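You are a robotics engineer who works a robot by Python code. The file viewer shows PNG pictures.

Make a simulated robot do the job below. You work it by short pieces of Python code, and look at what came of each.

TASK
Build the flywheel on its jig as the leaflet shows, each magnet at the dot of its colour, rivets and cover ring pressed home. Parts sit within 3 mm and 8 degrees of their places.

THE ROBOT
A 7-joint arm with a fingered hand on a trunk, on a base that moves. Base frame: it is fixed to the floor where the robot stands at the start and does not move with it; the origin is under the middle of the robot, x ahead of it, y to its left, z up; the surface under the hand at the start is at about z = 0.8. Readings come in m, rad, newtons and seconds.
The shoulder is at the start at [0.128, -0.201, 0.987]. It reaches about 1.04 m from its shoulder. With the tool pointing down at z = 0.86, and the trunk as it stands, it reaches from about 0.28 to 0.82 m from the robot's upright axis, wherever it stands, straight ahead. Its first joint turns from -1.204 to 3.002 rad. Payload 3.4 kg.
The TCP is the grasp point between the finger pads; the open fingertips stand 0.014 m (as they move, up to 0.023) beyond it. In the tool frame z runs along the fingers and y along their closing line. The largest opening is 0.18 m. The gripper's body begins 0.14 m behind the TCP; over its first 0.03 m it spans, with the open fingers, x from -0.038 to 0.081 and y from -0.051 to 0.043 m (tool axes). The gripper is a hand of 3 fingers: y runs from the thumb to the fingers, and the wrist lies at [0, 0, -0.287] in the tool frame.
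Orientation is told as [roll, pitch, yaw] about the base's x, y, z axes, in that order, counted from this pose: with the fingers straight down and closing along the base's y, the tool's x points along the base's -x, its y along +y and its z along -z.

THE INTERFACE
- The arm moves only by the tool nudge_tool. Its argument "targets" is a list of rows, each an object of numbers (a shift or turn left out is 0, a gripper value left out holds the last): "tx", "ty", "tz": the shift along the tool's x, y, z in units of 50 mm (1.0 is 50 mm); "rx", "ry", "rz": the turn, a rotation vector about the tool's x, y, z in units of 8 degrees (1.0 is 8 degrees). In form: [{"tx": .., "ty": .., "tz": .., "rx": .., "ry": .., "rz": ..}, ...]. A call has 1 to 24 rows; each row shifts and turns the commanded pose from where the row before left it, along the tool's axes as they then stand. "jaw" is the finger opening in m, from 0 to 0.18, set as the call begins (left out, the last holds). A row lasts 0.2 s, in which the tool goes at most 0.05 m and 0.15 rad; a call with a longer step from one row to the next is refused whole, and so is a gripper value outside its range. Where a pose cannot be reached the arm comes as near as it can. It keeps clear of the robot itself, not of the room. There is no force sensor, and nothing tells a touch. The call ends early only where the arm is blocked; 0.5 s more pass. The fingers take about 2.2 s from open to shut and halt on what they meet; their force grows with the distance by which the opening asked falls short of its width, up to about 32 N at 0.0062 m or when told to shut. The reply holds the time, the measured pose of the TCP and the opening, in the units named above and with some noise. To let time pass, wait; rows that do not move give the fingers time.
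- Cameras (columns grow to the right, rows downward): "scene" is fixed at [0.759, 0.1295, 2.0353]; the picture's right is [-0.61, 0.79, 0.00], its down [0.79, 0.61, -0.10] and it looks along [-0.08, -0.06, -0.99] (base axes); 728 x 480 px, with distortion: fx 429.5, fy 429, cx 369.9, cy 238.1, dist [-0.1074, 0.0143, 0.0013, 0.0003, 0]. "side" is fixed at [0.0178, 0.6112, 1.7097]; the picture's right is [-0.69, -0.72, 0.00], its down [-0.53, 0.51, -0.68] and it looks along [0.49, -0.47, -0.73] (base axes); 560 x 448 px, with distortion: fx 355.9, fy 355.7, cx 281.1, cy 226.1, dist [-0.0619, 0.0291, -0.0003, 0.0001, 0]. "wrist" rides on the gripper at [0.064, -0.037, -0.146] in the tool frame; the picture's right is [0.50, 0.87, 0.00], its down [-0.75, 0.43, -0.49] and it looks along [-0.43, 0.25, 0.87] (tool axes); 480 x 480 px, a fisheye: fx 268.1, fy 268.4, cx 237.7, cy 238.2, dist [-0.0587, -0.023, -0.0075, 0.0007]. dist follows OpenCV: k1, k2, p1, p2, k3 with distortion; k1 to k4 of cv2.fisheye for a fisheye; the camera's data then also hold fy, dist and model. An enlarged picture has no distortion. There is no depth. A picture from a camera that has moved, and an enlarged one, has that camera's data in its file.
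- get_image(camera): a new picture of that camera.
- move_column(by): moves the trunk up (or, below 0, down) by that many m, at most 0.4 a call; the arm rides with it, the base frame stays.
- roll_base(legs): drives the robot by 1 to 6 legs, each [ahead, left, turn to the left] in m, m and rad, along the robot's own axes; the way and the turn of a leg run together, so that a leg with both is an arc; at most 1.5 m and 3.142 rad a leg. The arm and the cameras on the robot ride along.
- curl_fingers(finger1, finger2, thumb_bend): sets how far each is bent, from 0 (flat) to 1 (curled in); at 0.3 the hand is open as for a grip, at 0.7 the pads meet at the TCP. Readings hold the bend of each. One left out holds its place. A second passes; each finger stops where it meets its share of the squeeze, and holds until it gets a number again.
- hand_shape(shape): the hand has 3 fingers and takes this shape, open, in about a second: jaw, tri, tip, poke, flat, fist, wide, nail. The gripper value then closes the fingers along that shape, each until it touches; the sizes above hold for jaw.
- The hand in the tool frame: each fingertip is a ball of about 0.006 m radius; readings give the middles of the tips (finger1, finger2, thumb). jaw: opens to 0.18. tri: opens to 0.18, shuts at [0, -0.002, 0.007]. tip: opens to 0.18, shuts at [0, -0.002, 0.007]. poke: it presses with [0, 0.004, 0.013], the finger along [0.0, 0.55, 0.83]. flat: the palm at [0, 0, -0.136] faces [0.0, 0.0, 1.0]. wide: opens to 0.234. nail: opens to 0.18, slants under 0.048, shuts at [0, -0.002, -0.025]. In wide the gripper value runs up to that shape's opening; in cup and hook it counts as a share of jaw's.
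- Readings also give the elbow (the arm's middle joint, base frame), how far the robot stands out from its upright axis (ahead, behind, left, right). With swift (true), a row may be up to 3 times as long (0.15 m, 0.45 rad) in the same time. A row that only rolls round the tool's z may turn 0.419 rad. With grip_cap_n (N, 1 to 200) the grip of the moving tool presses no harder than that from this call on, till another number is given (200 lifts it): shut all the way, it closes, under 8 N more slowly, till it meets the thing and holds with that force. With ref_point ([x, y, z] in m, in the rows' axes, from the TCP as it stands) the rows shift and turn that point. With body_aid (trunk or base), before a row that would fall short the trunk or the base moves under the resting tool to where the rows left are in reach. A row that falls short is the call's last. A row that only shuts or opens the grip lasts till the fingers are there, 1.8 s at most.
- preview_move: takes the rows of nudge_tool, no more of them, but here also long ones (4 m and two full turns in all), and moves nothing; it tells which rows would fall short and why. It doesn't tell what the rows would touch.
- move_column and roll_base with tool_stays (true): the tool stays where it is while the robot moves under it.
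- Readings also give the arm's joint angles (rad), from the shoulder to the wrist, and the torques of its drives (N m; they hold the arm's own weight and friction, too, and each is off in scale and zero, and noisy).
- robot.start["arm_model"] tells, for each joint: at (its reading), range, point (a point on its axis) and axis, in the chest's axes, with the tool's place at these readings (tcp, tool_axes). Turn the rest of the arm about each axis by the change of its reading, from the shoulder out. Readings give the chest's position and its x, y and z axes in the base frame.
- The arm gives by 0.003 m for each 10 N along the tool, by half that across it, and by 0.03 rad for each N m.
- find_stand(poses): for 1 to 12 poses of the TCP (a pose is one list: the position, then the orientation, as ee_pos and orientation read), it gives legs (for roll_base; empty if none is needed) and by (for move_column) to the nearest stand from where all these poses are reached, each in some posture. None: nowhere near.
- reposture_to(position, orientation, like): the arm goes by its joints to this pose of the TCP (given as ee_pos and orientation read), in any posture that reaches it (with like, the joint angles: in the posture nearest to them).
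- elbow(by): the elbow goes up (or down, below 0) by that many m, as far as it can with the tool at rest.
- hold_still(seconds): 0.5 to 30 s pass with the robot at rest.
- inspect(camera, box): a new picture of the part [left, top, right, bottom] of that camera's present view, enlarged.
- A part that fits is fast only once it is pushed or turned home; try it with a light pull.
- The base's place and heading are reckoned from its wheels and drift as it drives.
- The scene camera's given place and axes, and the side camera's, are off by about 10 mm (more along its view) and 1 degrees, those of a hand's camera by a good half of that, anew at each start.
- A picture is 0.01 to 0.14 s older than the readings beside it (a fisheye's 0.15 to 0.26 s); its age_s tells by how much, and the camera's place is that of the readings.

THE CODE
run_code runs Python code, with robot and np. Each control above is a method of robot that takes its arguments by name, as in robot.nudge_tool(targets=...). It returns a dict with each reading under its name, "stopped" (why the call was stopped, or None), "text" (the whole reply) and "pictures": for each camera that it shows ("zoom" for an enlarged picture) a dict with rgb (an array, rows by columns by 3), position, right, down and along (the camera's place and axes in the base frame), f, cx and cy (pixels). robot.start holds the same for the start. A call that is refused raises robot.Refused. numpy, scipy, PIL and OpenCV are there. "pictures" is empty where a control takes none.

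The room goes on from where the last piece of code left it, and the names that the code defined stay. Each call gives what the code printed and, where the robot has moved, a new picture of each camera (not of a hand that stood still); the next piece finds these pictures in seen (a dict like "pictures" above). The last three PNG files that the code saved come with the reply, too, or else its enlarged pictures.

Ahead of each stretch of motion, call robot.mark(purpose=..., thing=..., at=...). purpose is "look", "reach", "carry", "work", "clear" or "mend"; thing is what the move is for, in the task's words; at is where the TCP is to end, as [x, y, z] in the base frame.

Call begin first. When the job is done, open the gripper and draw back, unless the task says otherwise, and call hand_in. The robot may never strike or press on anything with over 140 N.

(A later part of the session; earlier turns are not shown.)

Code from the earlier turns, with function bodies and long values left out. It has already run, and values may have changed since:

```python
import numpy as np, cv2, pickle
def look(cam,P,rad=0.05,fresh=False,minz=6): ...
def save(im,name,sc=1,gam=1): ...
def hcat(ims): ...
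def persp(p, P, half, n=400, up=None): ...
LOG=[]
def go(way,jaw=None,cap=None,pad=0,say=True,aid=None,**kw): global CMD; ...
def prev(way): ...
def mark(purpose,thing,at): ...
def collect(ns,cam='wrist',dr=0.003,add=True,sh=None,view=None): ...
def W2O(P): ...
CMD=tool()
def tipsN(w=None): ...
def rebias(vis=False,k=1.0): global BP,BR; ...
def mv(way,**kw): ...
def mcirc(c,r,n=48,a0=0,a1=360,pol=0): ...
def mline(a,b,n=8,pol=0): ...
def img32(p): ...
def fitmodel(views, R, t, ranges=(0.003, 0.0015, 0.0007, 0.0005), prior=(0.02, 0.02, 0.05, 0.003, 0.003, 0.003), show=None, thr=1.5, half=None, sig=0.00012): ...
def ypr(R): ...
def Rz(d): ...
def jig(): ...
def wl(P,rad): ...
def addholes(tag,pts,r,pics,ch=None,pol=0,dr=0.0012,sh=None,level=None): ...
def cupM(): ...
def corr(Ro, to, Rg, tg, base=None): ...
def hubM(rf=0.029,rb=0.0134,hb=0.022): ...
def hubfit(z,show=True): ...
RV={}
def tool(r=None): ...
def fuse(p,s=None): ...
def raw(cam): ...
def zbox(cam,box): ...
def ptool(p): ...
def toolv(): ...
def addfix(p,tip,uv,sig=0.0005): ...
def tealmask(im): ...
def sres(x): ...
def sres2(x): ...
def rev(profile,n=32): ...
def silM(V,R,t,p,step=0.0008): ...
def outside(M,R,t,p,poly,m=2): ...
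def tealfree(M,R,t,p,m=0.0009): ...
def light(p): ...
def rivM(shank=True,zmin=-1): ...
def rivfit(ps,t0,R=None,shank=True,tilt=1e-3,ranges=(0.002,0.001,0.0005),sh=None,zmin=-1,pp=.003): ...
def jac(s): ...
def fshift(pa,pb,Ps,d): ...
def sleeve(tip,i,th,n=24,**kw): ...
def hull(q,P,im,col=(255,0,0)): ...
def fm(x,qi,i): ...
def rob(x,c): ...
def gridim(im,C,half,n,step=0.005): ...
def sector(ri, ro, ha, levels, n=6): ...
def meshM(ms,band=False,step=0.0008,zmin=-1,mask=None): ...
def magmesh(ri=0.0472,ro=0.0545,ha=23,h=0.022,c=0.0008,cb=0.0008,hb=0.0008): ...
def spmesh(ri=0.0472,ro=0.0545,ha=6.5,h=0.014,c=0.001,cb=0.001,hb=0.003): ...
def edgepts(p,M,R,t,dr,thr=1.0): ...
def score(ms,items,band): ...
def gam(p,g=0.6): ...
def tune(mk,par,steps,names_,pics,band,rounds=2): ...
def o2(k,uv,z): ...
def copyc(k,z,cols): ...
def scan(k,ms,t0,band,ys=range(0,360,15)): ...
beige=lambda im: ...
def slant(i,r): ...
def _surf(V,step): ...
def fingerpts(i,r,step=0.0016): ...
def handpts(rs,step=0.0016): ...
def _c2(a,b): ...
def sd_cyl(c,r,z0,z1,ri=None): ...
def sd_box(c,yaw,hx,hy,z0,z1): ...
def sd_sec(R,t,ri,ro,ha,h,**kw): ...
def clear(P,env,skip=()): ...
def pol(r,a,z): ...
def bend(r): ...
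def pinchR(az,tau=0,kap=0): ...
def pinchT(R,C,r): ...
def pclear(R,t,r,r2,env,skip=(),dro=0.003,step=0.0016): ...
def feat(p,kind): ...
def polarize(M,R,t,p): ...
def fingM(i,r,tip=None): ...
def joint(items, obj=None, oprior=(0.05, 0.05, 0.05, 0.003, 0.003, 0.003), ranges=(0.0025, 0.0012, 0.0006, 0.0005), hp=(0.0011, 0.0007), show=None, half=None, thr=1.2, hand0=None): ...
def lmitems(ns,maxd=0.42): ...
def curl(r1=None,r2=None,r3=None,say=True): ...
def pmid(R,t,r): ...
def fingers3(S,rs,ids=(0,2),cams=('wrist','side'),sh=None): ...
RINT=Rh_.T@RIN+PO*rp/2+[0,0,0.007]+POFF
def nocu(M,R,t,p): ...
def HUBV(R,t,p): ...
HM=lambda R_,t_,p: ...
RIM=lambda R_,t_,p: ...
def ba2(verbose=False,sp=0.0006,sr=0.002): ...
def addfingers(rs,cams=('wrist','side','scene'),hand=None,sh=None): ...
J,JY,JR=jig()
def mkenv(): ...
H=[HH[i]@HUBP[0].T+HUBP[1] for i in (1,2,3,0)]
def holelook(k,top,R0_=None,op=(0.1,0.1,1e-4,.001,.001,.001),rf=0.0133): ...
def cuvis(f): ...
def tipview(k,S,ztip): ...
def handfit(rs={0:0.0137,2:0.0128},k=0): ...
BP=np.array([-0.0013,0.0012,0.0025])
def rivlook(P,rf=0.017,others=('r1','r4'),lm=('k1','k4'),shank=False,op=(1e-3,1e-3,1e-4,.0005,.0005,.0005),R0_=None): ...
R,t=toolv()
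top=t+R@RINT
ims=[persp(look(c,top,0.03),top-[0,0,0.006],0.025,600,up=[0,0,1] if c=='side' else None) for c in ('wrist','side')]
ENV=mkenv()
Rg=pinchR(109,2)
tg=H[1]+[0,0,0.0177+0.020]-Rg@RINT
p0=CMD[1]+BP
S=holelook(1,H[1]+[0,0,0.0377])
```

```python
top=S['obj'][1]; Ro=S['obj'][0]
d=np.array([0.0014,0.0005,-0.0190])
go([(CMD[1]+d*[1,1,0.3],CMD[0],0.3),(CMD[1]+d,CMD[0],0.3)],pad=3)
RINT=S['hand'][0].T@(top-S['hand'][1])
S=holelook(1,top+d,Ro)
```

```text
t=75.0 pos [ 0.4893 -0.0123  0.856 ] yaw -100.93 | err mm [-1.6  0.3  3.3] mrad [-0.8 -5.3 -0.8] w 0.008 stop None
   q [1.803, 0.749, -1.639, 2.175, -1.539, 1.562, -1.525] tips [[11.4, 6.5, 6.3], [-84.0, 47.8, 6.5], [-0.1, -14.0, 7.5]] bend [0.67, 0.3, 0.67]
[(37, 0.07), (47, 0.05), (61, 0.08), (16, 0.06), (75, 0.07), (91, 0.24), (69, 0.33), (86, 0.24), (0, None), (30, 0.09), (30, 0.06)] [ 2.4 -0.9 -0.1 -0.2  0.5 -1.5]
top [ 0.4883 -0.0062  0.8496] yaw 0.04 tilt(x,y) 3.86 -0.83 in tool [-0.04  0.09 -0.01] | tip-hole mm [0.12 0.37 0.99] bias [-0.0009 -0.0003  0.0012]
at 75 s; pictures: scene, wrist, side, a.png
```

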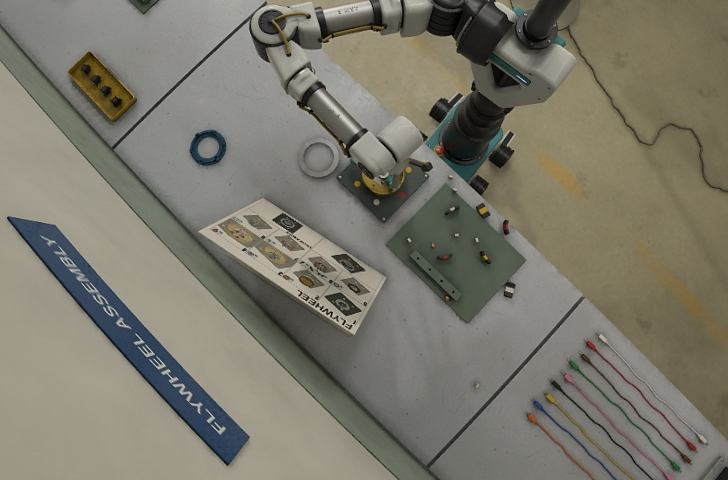

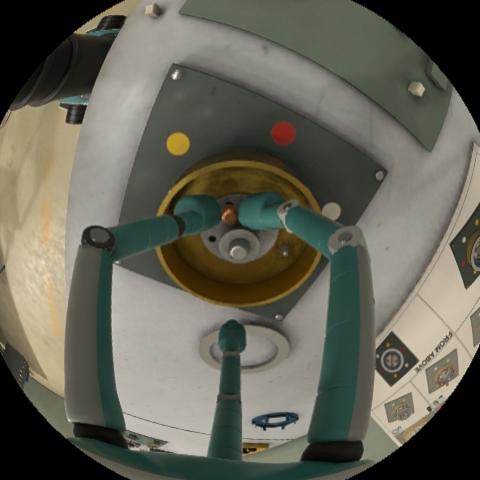

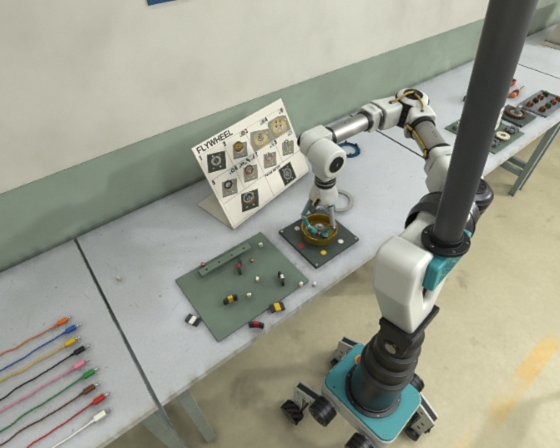

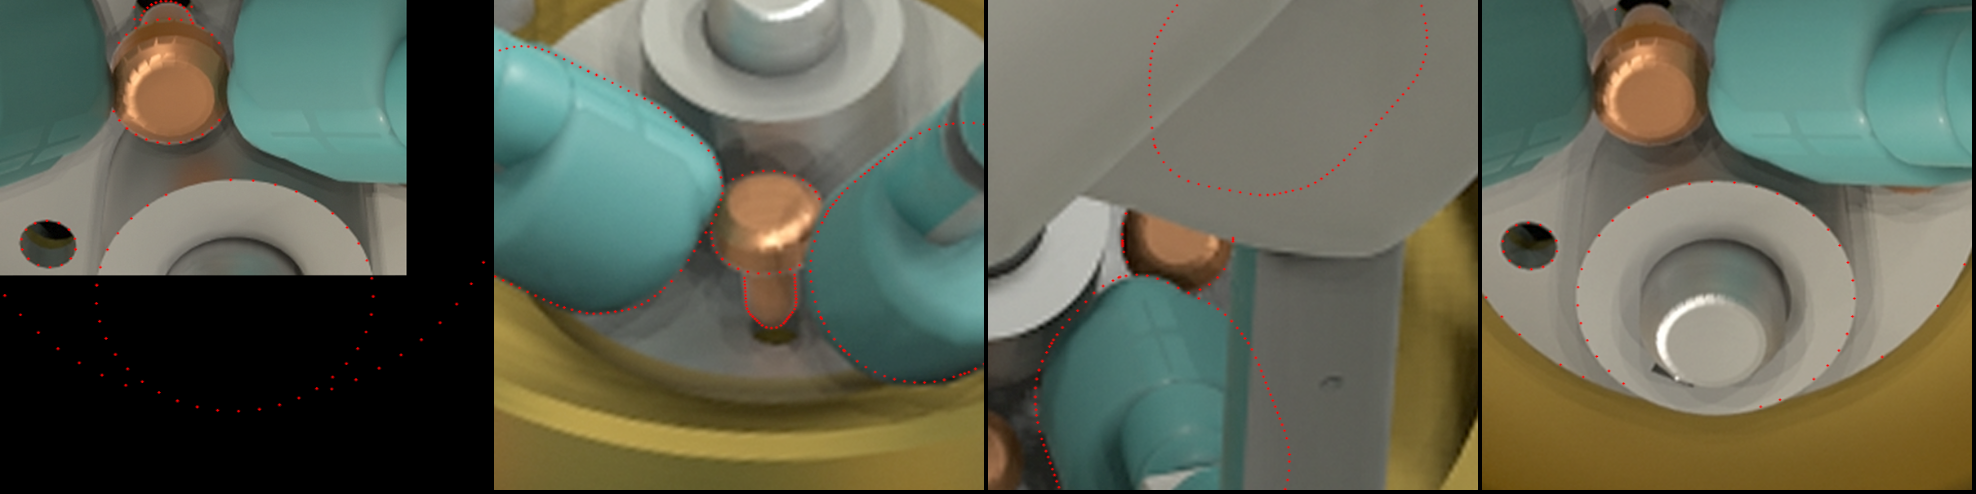

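```python
top=S['obj'][1]; Ro=S['obj'][0]
d=np.array([-0.0002,-0.0002,-0.0065])
go([(CMD[1]+d,CMD[0],0.15)],pad=3)
S=holelook(1,top+d,Ro)
```

```text
t=75.9 pos [ 0.4904 -0.0116  0.8484] yaw -100.99 | err mm [-0.3  1.2  2.2] mrad [-0.2 -2.3 -1.9] w 0.008 stop None
   q [1.791, 0.747, -1.646, 2.175, -1.553, 1.555, -1.524] tips [[11.4, 6.5, 6.3], [-84.0, 47.8, 6.5], [-0.1, -14.0, 7.5]] bend [0.67, 0.3, 0.67]
[(29, 0.04), (30, 0.05), (30, 0.24), (14, 0.05), (57, 0.05), (52, 0.4), (65, 0.23), (71, 0.33), (0, None), (30, 0.08), (30, 0.05)] [ 2.2 -1.6 -0.1 -0.3  0.5 -1.1]
top [ 0.4879 -0.0054  0.8429] yaw -0.23 tilt(x,y) 2.37 7.39 in tool [ 0.39  0.08 -0.14] | tip-hole mm [ 0.21 -1.36 -5.6 ] bias [-0.0012  0.0002  0.0009]
at 76 s; pictures: scene, wrist, side, a.png
```

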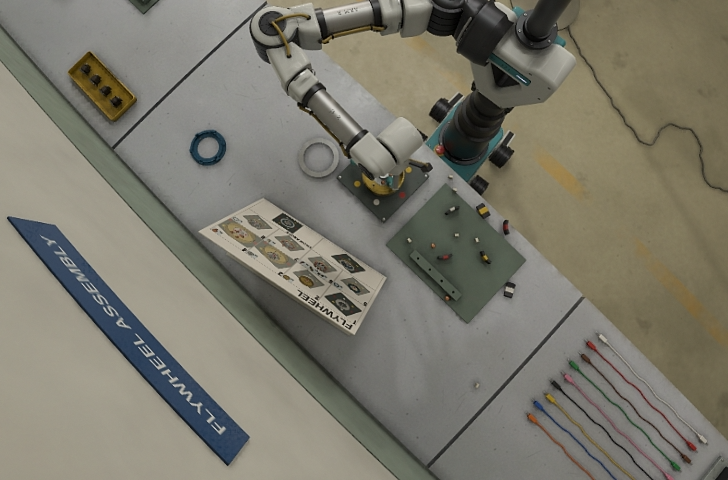

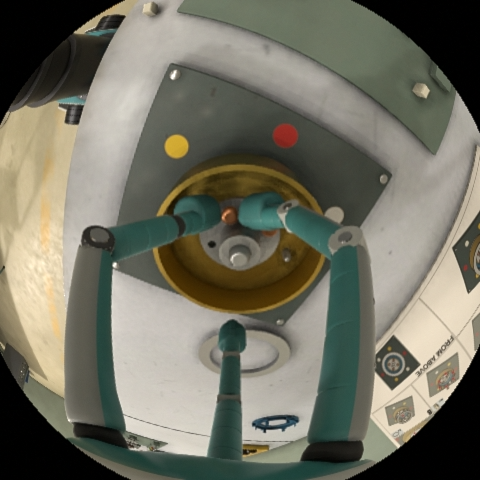

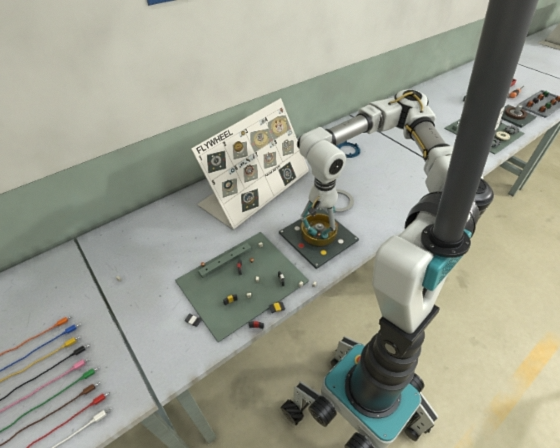

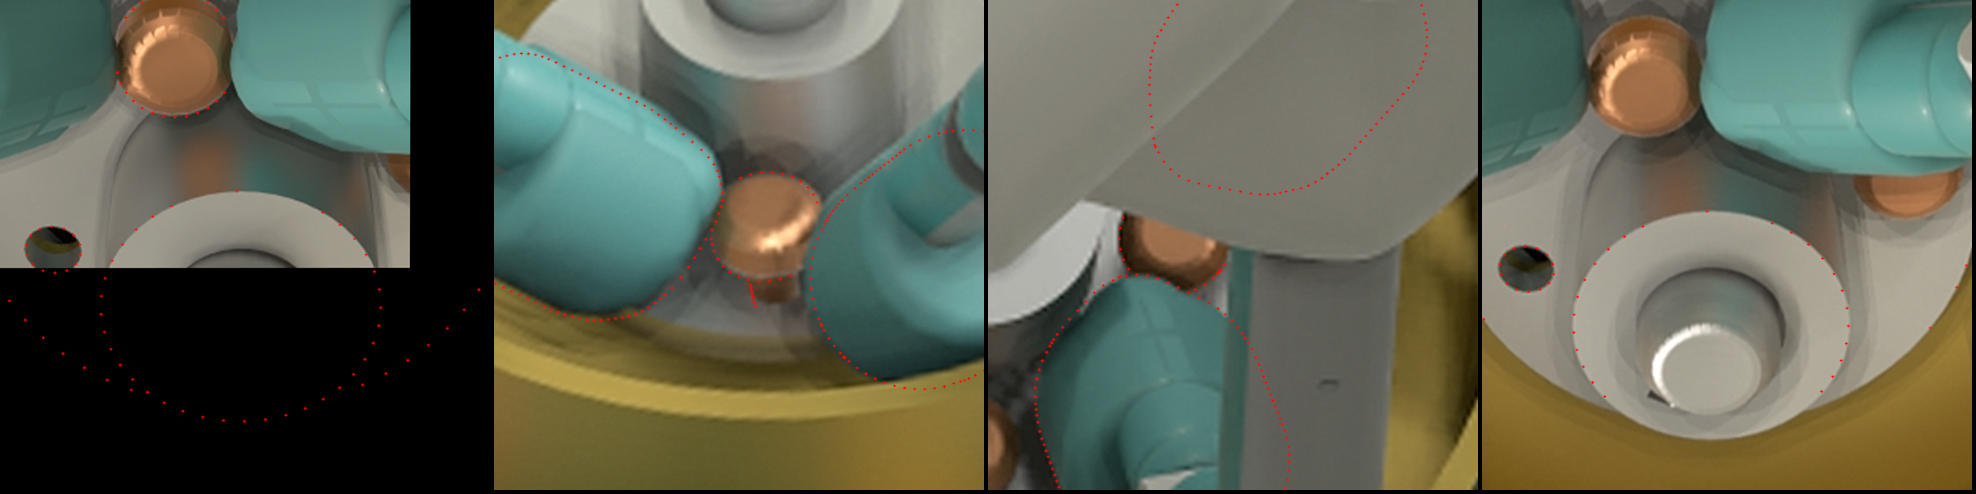

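```python
mark('clear','rivet',CMD[1]+BP+[0,0,0.045])
curl(0.0142,None,0.0142)
go([(CMD[1]+[0,0,0.045],CMD[0],0.6)],pad=2)
ims=[persp(look(c,J*[1,1,0]+[0,0,0.835],0.045),J*[1,1,0]+[0,0,0.835],0.04,640,up=[0,0,1] if c=='side' else None) for c in ('wrist','side')]
save(hcat(ims),'a.png',gam=0.8)
ENV['h1']=sd_cyl(H[1],0.0057,0.82,H[1][2]+0.0054)
P=RV['r1f']
for az in range(150,310,10):
    Rg_=pinchR(az,2); tg_=P-Rg_@RINT
    print(az,pclear(Rg_,tg_,0.014,0.096,ENV,skip=('r1',)),pclear(Rg_,tg_,0.014,0.096,ENV,skip=('r1','mat')))
for az in range(179,270,10):
    Rg_=pinchR(az,2)
    for zt in (0,-0.0055):
        tg_=H[2]+[0,0,0.0177+zt]-Rg_@RINT
        print(az,zt,pclear(Rg_,tg_,0.0135,0.096,ENV,dro=0.002,skip=('flange',)),end=' | ')
    print()
```

```text
t=76.9 pos [ 0.4907 -0.0117  0.8488] yaw -100.99 | err mm [-0.   1.1  2.6] mrad [-0.2 -2.3 -1.9] w 0.0118 stop None
   q [1.792, 0.747, -1.644, 2.175, -1.553, 1.557, -1.524] tips [[13.5, 7.9, 7.4], [-84.0, 47.8, 6.5], [-0.2, -14.5, 7.7]] bend [0.66, 0.3, 0.67]
t=78.1 pos [ 0.4897 -0.011   0.8933] yaw -100.99 | err mm [-1.   1.8  2.1] mrad [ 0.2 -5.5 -1.8] w 0.0118 stop None
   q [1.876, 0.747, -1.602, 2.168, -1.447, 1.604, -1.529] tips [[13.5, 7.9, 7.4], [-84.0, 47.8, 6.5], [-0.2, -14.5, 7.7]] bend [0.66, 0.3, 0.67]
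150 (-0.0037226207113143436, 'mR2') (-0.0037226207113143436, 'mR2')
160 (-0.0005672483343128545, 'mR2') (-0.0005672483343128545, 'mR2')
170 (0.003025543986264645, 'mat') (0.0034104113042343134, 'mR2')
180 (0.003025543986264645, 'mat') (0.007768575122197308, 'mR2')
190 (0.003025543986264645, 'mat') (0.008725543986264683, 'table')
200 (0.003025543986264645, 'mat') (0.008725543986264683, 'table')
210 (0.003025543986264645, 'mat') (0.008725543986264683, 'table')
220 (0.0016589147177961433, 'rack') (0.0016589147177961433, 'rack')
230 (-0.0008613502424533737, 'rack') (-0.0008613502424533737, 'rack')
240 (-0.0008346064586531865, 'rack') (-0.0008346064586531865, 'rack')
250 (0.003025543986264645, 'mat') (0.006391939654875793, 'rack')
260 (0.003025543986264645, 'mat') (0.008725543986264683, 'table')
270 (0.003025543986264645, 'mat') (0.008329769222429348, 'rack')
280 (0.003025543986264645, 'mat') (0.00799776770465267, 'rack')
290 (0.003025543986264645, 'mat') (0.008370232830823767, 'rack')
300 (0.003025543986264645, 'mat') (0.008725543986264683, 'table')
179 0 (-0.005236094951514187, 'boss') | 179 -0.0055 (-0.005236094951514187, 'boss') | 
189 0 (-0.002299700063428285, 'boss') | 189 -0.0055 (-0.002299700063428285, 'boss') | 
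199 0 (0.00029061273488866293, 'boss') | 199 -0.0055 (-0.0018400267619878407, 'pin1') | 
209 0 (-0.0004415265947530734, 'pin1') | 209 -0.0055 (-0.0025862561925807936, 'pin1') | 
219 0 (-0.0008780877717943225, 'pin1') | 219 -0.0055 (-0.0024041984314073276, 'pin1') | 
229 0 (-0.0008148202463239447, 'pin1') | 229 -0.0055 (-0.002875919434726909, 'pin1') | 
239 0 (0.0002216122608496105, 'boss') | 239 -0.0055 (-0.0020783820199044654, 'pin1') | 
249 0 (-0.00256796005657748, 'boss') | 249 -0.0055 (-0.00256796005657748, 'boss') | 
259 0 (-0.005438736735373633, 'boss') | 259 -0.0055 (-0.005488871354529563, 'boss') | 
269 0 (-0.00822836517578207, 'boss') | 269 -0.0055 (-0.008664899202554848, 'boss') |
at 78 s; pictures: scene, wrist, side, a.png
```

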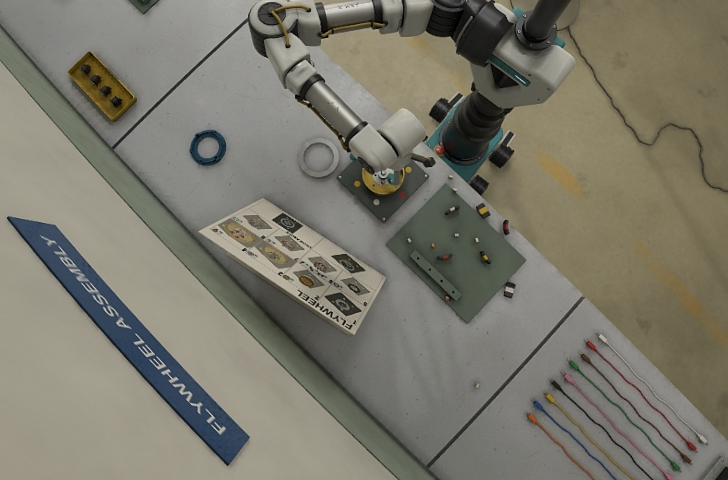

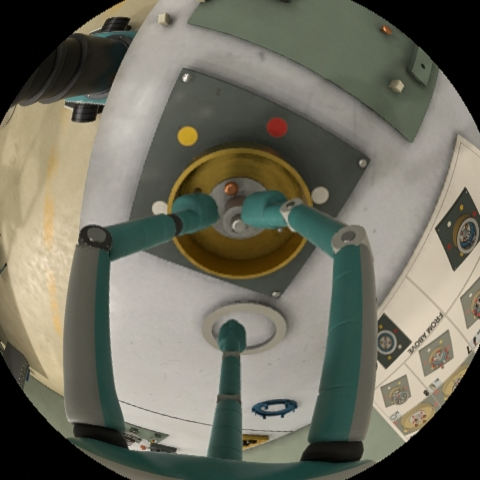

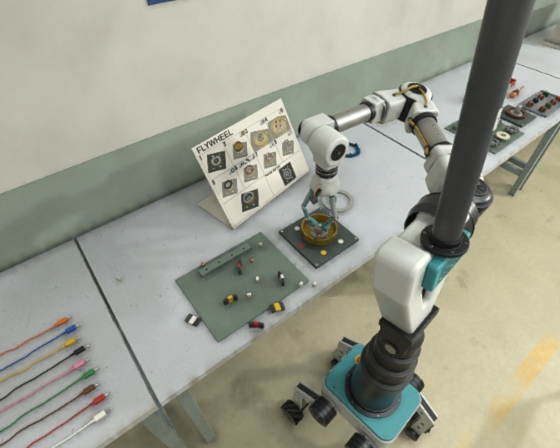

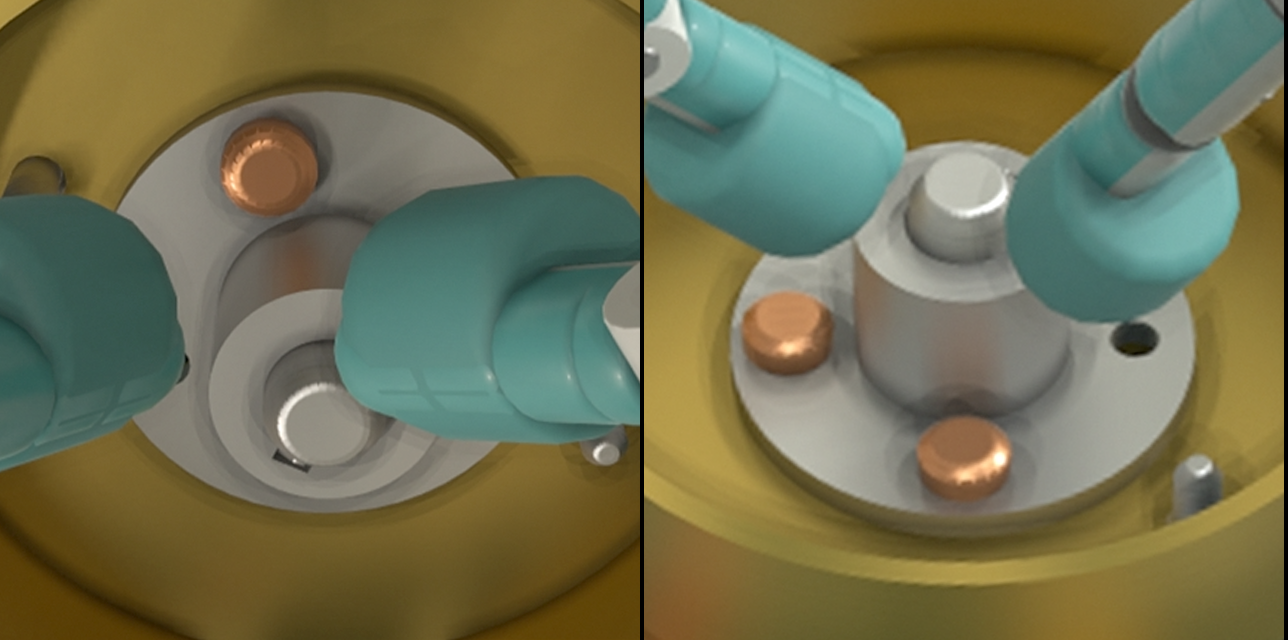

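```python
RINT0=np.array([0.0054,-0.0024,0.0053]); print(RINT); RINT=RINT0.copy()
P=RV['r4f']
for az in range(300,420,10):
    Rg_=pinchR(az,2); tg_=P-Rg_@RINT
    print(az,pclear(Rg_,tg_,0.0145,0.096,ENV,skip=('r4',)),pclear(Rg_,tg_,0.0145,0.096,ENV,skip=('r4','mat','table')))
for az in range(279,350,10):
    Rg_=pinchR(az,2)
    for zt in (0,-0.0055):
        tg_=H[3]+[0,0,0.0177+zt]-Rg_@RINT
        print(az,zt,pclear(Rg_,tg_,0.0135,0.096,ENV,dro=0.002,skip=('flange',)),end=' | ')
    print()
```

```text
[ 0.0065 -0.0031  0.004 ]
300 (-0.006882892288171405, 'rack') (-0.006882892288171405, 'rack')
310 (-0.005544099015182713, 'rack') (-0.005544099015182713, 'rack')
320 (-0.0035480680743236077, 'rack') (-0.0035480680743236077, 'rack')
330 (-0.0011637187181695128, 'rack') (-0.0011637187181695128, 'rack')
340 (0.0015783258330692644, 'rack') (0.0015783258330692644, 'rack')
350 (0.003893758678713777, 'mat') (0.004915983587699432, 'rack')
360 (0.003893758678713777, 'mat') (0.004534456313894995, 'rack')
370 (0.0011904760124597483, 'rack') (0.0011904760124597483, 'rack')
380 (-0.0014770441010900585, 'rack') (-0.0014770441010900585, 'rack')
390 (-0.003499153901698828, 'rack') (-0.003499153901698828, 'rack')
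400 (-0.00491385345447078, 'rack') (-0.00491385345447078, 'rack')
410 (-0.0062346954143547295, 'rack') (-0.0062346954143547295, 'rack')
279 0 (-0.0012741069825557352, 'boss') | 279 -0.0055 (-0.001332104247334702, 'wall') | 
289 0 (0.0013581884328028124, 'boss') | 289 -0.0055 (-0.0005851105983268878, 'pin0') | 
299 0 (0.001343611517715168, 'pin0') | 299 -0.0055 (-0.0017484625075023482, 'pin0') | 
309 0 (0.0007183667193294552, 'pin0') | 309 -0.0055 (-0.0027016970353066945, 'pin0') | 
319 0 (0.0008210907827870262, 'pin0') | 319 -0.0055 (-0.0021389396552818907, 'pin0') | 
329 0 (-0.00040028009961619315, 'wall') | 329 -0.0055 (-0.001447167096019206, 'pin0') | 
339 0 (-0.0016472754456188024, 'wall') | 339 -0.0055 (-0.0016472754456188024, 'wall') | 
349 0 (-0.003726547059437582, 'boss') | 349 -0.0055 (-0.0037634605693634363, 'boss') |
at 78 s; pictures: none, as the robot has not moved
```

```python
P=RV['r4f']; Rg=pinchR(355,2); tg=P-Rg@RINT
mark('reach','rivet',tg)
r=prev([(tg+[0,0,0.012],Rg)])
```

```text
every row is in reach
fingertips at the last pose, as now bent (base frame): [[0.662, 0.318, 0.837], [0.56, 0.341, 0.84], [0.665, 0.344, 0.836]]
at 78 s; pictures: scene, wrist, side
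```

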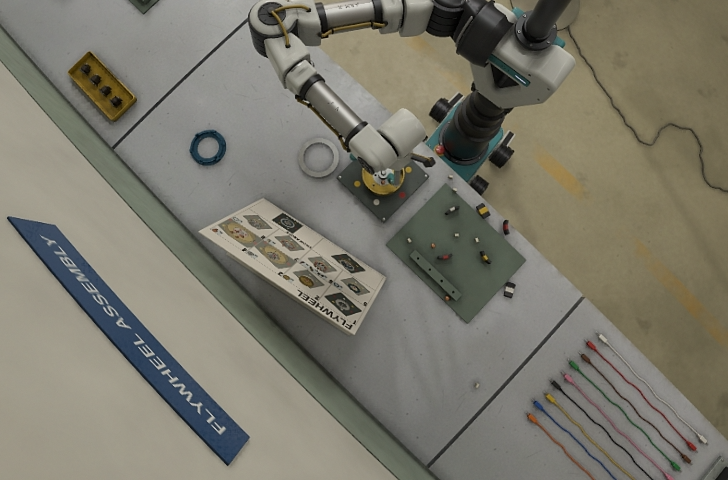

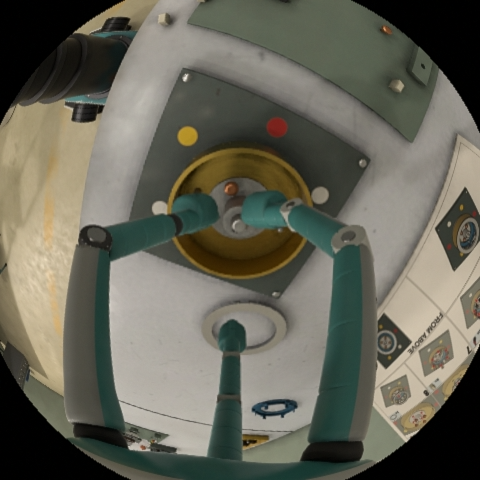

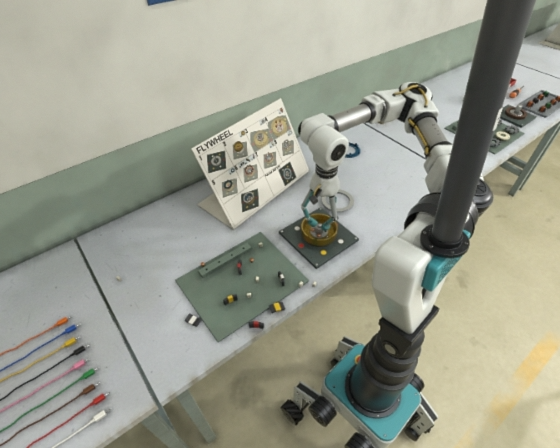

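```python
mv([(np.array([tg[0],tg[1],0.885]),Rg),(tg+[0,0,0.013],Rg,0.5)],pad=0)
curl(0.0165,None,0.0165)
S=rivlook(P,others=('r1',),lm=('k1','k4'),shank=True)
```

```text
t=82.2 pos [0.6572 0.3321 0.8423] yaw 145.31 | err mm [-1.3  2.4  3.1] mrad [ 4.8 -4.1  3.4] w 0.0118 stop None
   q [1.789, -0.223, -1.728, 0.88, -1.372, 1.494, 0.124] tips [[13.5, 7.9, 7.4], [-84.0, 47.8, 6.5], [-0.2, -14.5, 7.7]] bend [0.66, 0.3, 0.67]
t=83.1 pos [0.6573 0.332  0.8422] yaw 145.31 | err mm [-1.2  2.3  3. ] mrad [ 6.4 -5.3  3.3] w 0.0156 stop None
   q [1.789, -0.223, -1.728, 0.881, -1.372, 1.492, 0.124] tips [[14.7, 9.1, 6.8], [-84.0, 47.8, 6.5], [0.0, -17.8, 8.1]] bend [0.65, 0.3, 0.65]
[(51, 0.12), (73, 0.08), (32, 0.21), (90, 0.26), (30, 0.04), (30, 0.04), (0, None)] [ 1.3 -0.5 -2.   0.8  2.3 -0.7]
rivet [0.6629 0.3298 0.8231] yaw -0.00 tilt(x,y) 0.00 0.00 top - pinch mid (mm) [ -1.99  -2.62 -10.84] bias [-0.0001  0.0034  0.002 ]
at 83 s; pictures: scene, wrist, side, a.png
```

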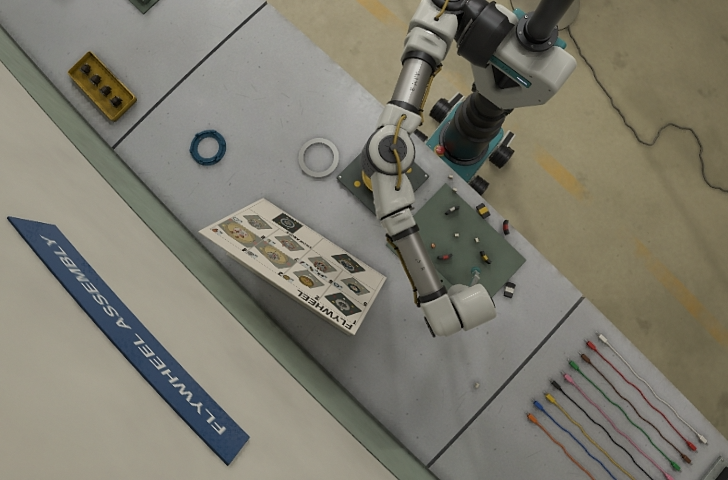

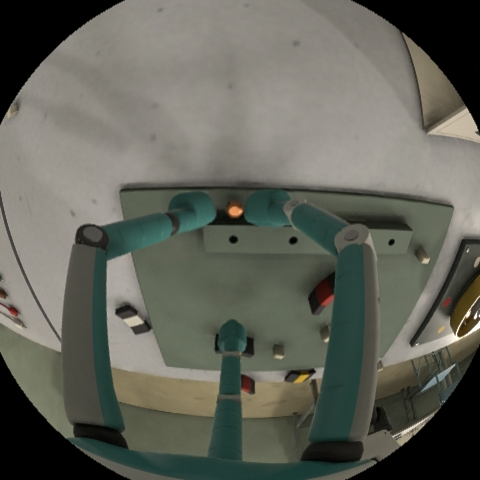

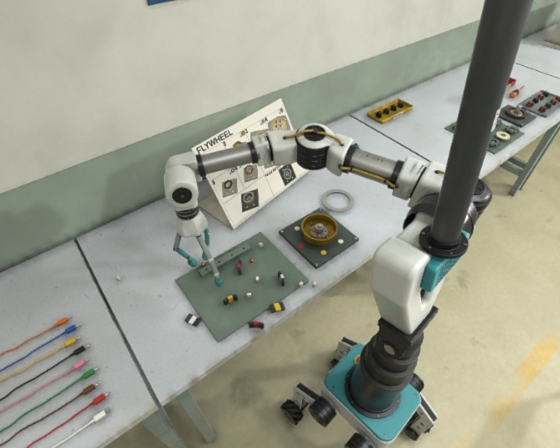

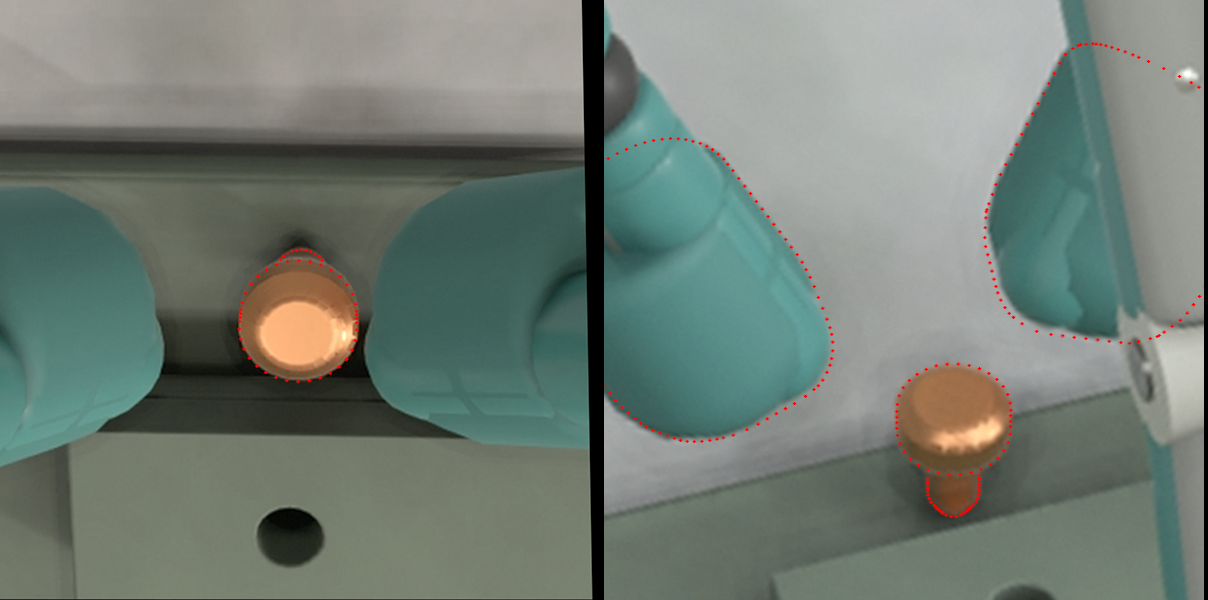

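```python
d=np.array([-0.0020,-0.0028,-0.0123])
go([(CMD[1]+d*[1,1,0.2],CMD[0],0.2),(CMD[1]+d,CMD[0],0.2)],pad=3,rnd=0.001)
S=rivlook(P,others=('r1',),lm=('k1','k4'),shank=True)
```

```text
t=84.2 pos [0.6548 0.3279 0.8311] yaw 145.31 | err mm [-1.7  1.   4.2] mrad [ 6.4 -5.3  3.3] w 0.0156 stop None
   q [1.775, -0.211, -1.737, 0.902, -1.382, 1.475, 0.134] tips [[14.7, 9.1, 6.8], [-84.0, 47.8, 6.5], [0.0, -17.8, 8.1]] bend [0.65, 0.3, 0.65]
[(52, 0.1), (73, 0.07), (33, 0.25), (90, 0.14), (30, 0.03), (0, None)] [ 0.5 -0.5 -0.8  1.9  2.5 -1.4]
rivet [0.6628 0.3298 0.8232] yaw 0.00 tilt(x,y) 0.00 0.00 top - pinch mid (mm) [-0.1   0.59  1.14] bias [-0.0001  0.003   0.0024]
at 84 s; pictures: scene, wrist, side, a.png
```

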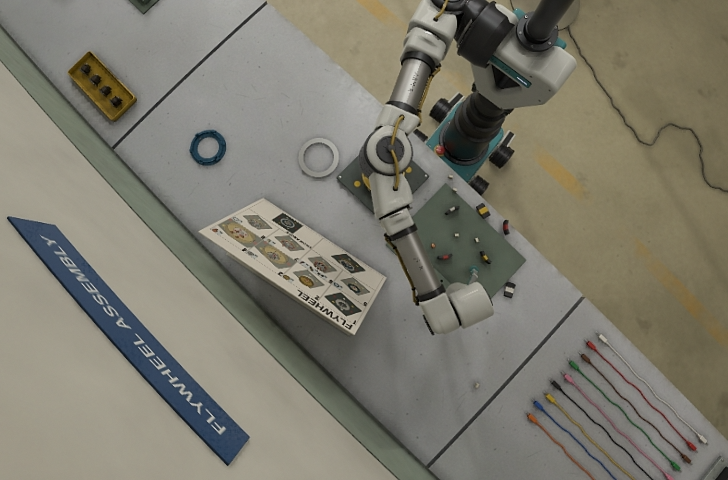

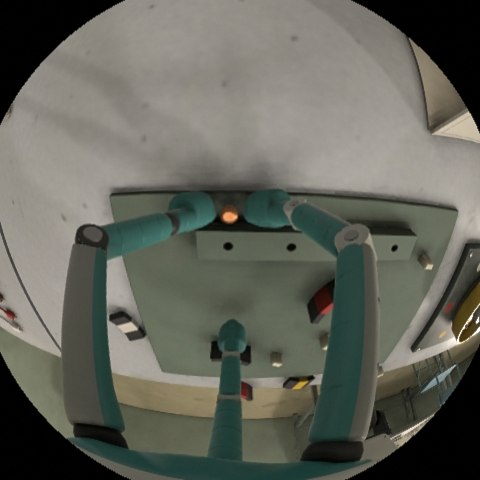

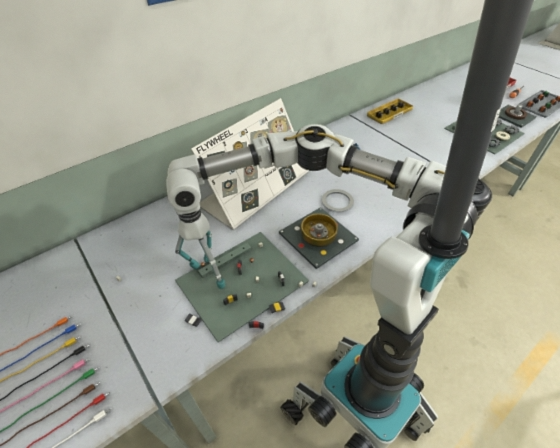

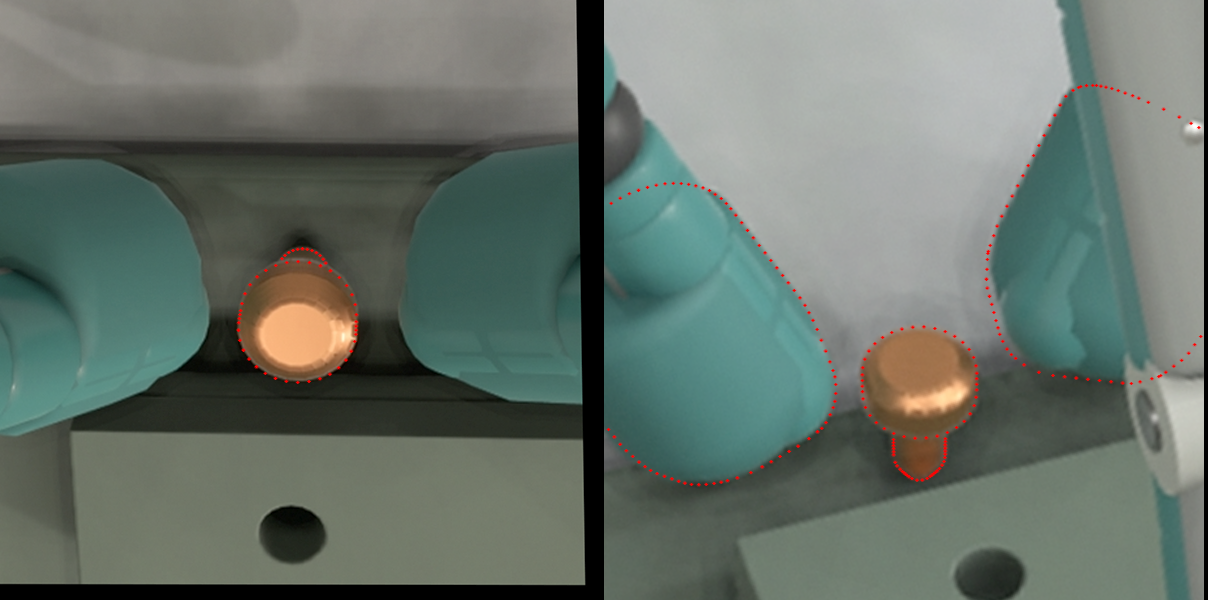

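```python
go([(CMD[1]+[0,0.0003,-0.0007],CMD[0],0.2)],say=False)
curl(0.011,None,0.011)
Rg=pinchR(289,2)
mark('carry','rivet',H[3]+[0,0,0.012]-Rg@RINT)
go([(CMD[1]+[0,0,0.008],CMD[0],0.2),(CMD[1]+[0,0,0.030],CMD[0],0.5)],pad=2)
raw('wrist'); R,t=toolv(); top=t+R@RINT
ims=[persp(look(c,top,0.03),top-[0,0,0.006],0.025,600,up=[0,0,1] if c=='side' else None) for c in ('wrist','side')]
save(hcat(ims),'a.png',gam=0.8)
```

```text
t=85.4 pos [0.6547 0.3278 0.831 ] yaw 145.31 | err mm [-1.8  0.6  4.8] mrad [ 6.4 -5.3  3.3] w 0.0087 stop None
   q [1.775, -0.211, -1.738, 0.904, -1.382, 1.475, 0.134] tips [[11.8, 6.9, 7.7], [-84.0, 47.8, 6.5], [0.0, -14.3, 8.7]] bend [0.67, 0.3, 0.67]
t=86.6 pos [0.6549 0.3293 0.8596] yaw 145.31 | err mm [-1.6  2.1  3.4] mrad [ 6.4 -5.3  3.3] w 0.0087 stop None
   q [1.813, -0.209, -1.712, 0.904, -1.363, 1.513, 0.134] tips [[11.8, 6.9, 7.7], [-84.0, 47.8, 6.5], [0.0, -14.3, 8.7]] bend [0.67, 0.3, 0.67]
at 87 s; pictures: scene, wrist, side, a.png
```

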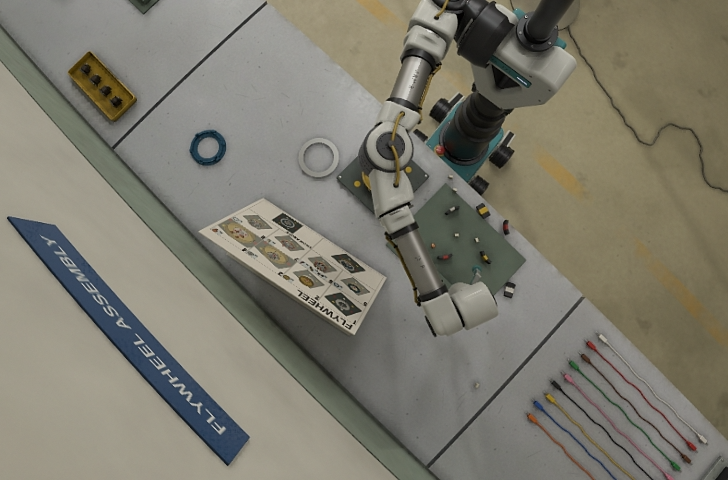

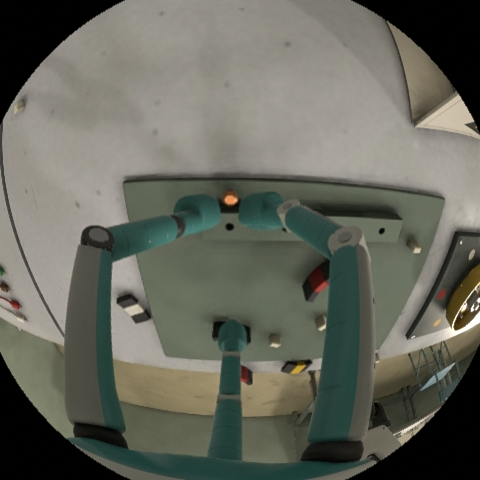

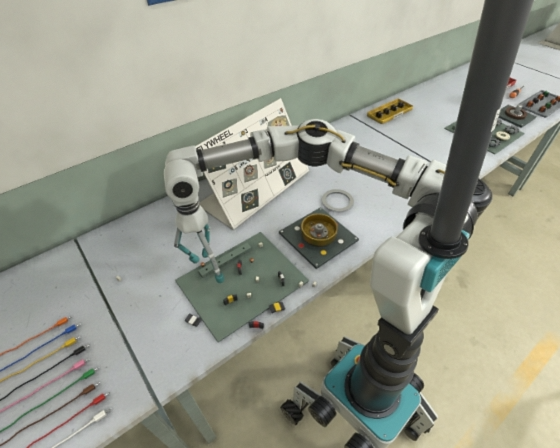

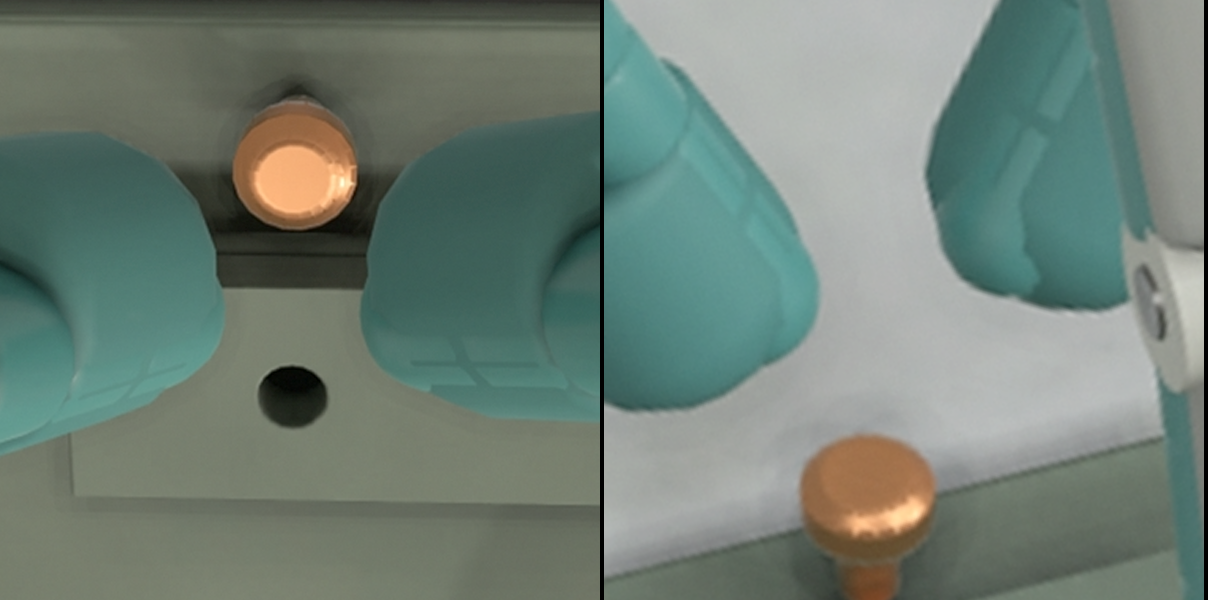

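```python
S=rivlook(P,rf=0.0127,others=('r1',),lm=('k1','k4'),shank=True)
pw=look('wrist',t,0.04); pw['adj']=S['adj']; R,t=S['hand']
pt=feat(pw,'teal')
for i in (0,2):
    o=[]
    for r_ in (0.0115,0.012,0.0125,0.013,0.0135,0.014):
        S2=joint([(pt,fingM(i,r_),'obj',0.0003)],(R,t),oprior=(1e-5,)*3+(1e-6,)*3,hp=(1e-6,1e-7),ranges=(0.0015,0.001))
        o.append((r_,S2['fit'][0]))
    print(i,o)
for s,c in LOG[-22:]: print(s['clock'],s['gripper_width'],s['bend'],np.round(np.array(s['fingertips'])[[0,2]]*1000,1).tolist())
```

```text
[(48, 0.17), (74, 0.09), (28, 0.22), (67, 0.19), (30, 0.04), (30, 0.04), (0, None)] [ 2.6 -0.2 -2.2  1.2  0.9 -1.8]
rivet [0.6628 0.3302 0.8232] yaw 0.00 tilt(x,y) 0.00 0.00 top - pinch mid (mm) [  0.12   1.1  -26.85] bias [-0.0003  0.0026  0.0011]
0 [(0.0115, (45, 0.64)), (0.012, (45, 0.6)), (0.0125, (45, 0.62)), (0.013, (43, 0.72)), (0.0135, (33, 0.59)), (0.014, (36, 0.49))]
2 [(0.0115, (91, 0.46)), (0.012, (91, 0.54)), (0.0125, (84, 0.69)), (0.013, (76, 0.66)), (0.0135, (49, 0.67)), (0.014, (40, 0.68))]
60.3 0.0087 [0.67, 0.3, 0.67] [[12.3, 7.3, 6.9], [0.1, -13.1, 6.6]]
61.0 0.0087 [0.67, 0.3, 0.67] [[12.3, 7.3, 6.9], [0.1, -13.1, 6.6]]
61.5 0.0087 [0.67, 0.3, 0.67] [[12.3, 7.3, 6.9], [0.1, -13.1, 6.6]]
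62.6 0.0087 [0.67, 0.3, 0.67] [[12.3, 7.3, 6.9], [0.1, -13.1, 6.6]]
63.5 0.0109 [0.66, 0.3, 0.66] [[13.1, 7.8, 7.0], [-0.9, -14.7, 8.4]]
64.7 0.0109 [0.66, 0.3, 0.66] [[13.1, 7.8, 7.0], [-0.9, -14.7, 8.4]]
67.3 0.0113 [0.66, 0.3, 0.66] [[13.1, 7.8, 7.0], [-0.9, -14.7, 8.4]]
68.1 0.0153 [0.65, 0.3, 0.65] [[14.6, 9.2, 7.4], [0.4, -18.4, 7.5]]
69.2 0.0153 [0.65, 0.3, 0.65] [[14.6, 9.2, 7.4], [0.4, -18.4, 7.5]]
70.1 0.0081 [0.67, 0.3, 0.67] [[10.4, 7.2, 6.9], [-0.1, -14.0, 7.5]]
71.3 0.0081 [0.67, 0.3, 0.67] [[11.4, 6.7, 7.0], [-0.1, -14.0, 7.5]]
73.9 0.008 [0.67, 0.3, 0.67] [[11.4, 6.5, 6.3], [-0.1, -14.0, 7.5]]
75.0 0.008 [0.67, 0.3, 0.67] [[11.4, 6.5, 6.3], [-0.1, -14.0, 7.5]]
75.9 0.008 [0.67, 0.3, 0.67] [[11.4, 6.5, 6.3], [-0.1, -14.0, 7.5]]
76.9 0.0118 [0.66, 0.3, 0.67] [[13.5, 7.9, 7.4], [-0.2, -14.5, 7.7]]
78.1 0.0118 [0.66, 0.3, 0.67] [[13.5, 7.9, 7.4], [-0.2, -14.5, 7.7]]
82.2 0.0118 [0.66, 0.3, 0.67] [[13.5, 7.9, 7.4], [-0.2, -14.5, 7.7]]
83.1 0.0156 [0.65, 0.3, 0.65] [[14.7, 9.1, 6.8], [0.0, -17.8, 8.1]]
84.2 0.0156 [0.65, 0.3, 0.65] [[14.7, 9.1, 6.8], [0.0, -17.8, 8.1]]
84.5 0.0156 [0.65, 0.3, 0.65] [[14.7, 9.1, 6.8], [0.0, -17.8, 8.1]]
85.4 0.0087 [0.67, 0.3, 0.67] [[11.8, 6.9, 7.7], [0.0, -14.3, 8.7]]
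86.6 0.0087 [0.67, 0.3, 0.67] [[11.8, 6.9, 7.7], [0.0, -14.3, 8.7]]
at 87 s; pictures: a.png
```

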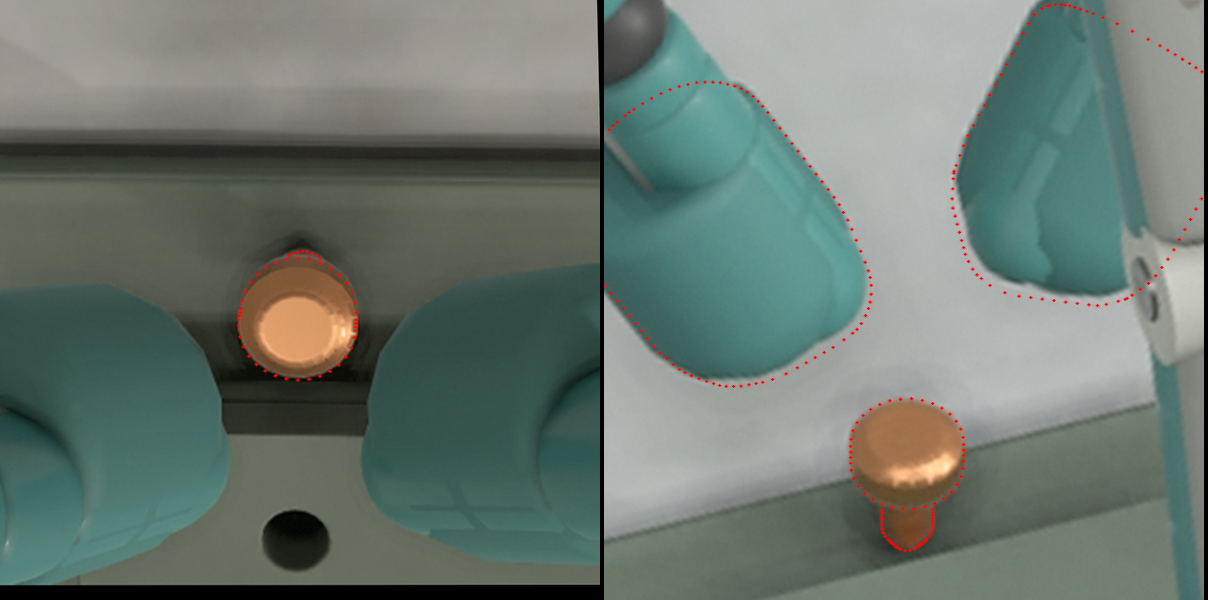

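```python
P=S['obj'][1].copy()
mark('mend','rivet',P-pinchR(355,2)@RINT)
curl(0.016,None,0.016)
go([(CMD[1]+[0,0.0007,-0.018],CMD[0],0.5),(CMD[1]+[0,0.0007,-0.0306],CMD[0],0.2)],pad=3)
S=rivlook(P,others=('r1',),lm=('k1','k4'),shank=True)
```

```text
t=87.5 pos [0.6549 0.3293 0.8597] yaw 145.31 | err mm [-1.6  2.1  3.5] mrad [ 6.4 -5.3  3.3] w 0.0156 stop None
   q [1.813, -0.209, -1.712, 0.904, -1.363, 1.513, 0.134] tips [[15.0, 9.8, 7.3], [-84.0, 47.8, 6.5], [-0.2, -17.7, 8.2]] bend [0.65, 0.3, 0.65]
t=88.8 pos [0.6566 0.3292 0.8293] yaw 145.31 | err mm [0.1 1.3 3.7] mrad [ 6.4 -5.3  3.3] w 0.0156 stop None
   q [1.772, -0.213, -1.737, 0.899, -1.386, 1.475, 0.133] tips [[15.0, 9.8, 7.3], [-84.0, 47.8, 6.5], [-0.2, -17.7, 8.2]] bend [0.65, 0.3, 0.65]
[(52, 0.13), (74, 0.07), (32, 0.24), (90, 0.09), (30, 0.04), (30, 0.05), (0, None)] [ 1.  -0.7 -1.4  0.6  2.7 -0.6]
rivet [0.6628 0.3302 0.8232] yaw -0.00 tilt(x,y) 0.00 0.01 top - pinch mid (mm) [-0.49  0.11  1.96] bias [0.0003 0.0029 0.0028]
at 89 s; pictures: scene, wrist, side, a.png
```

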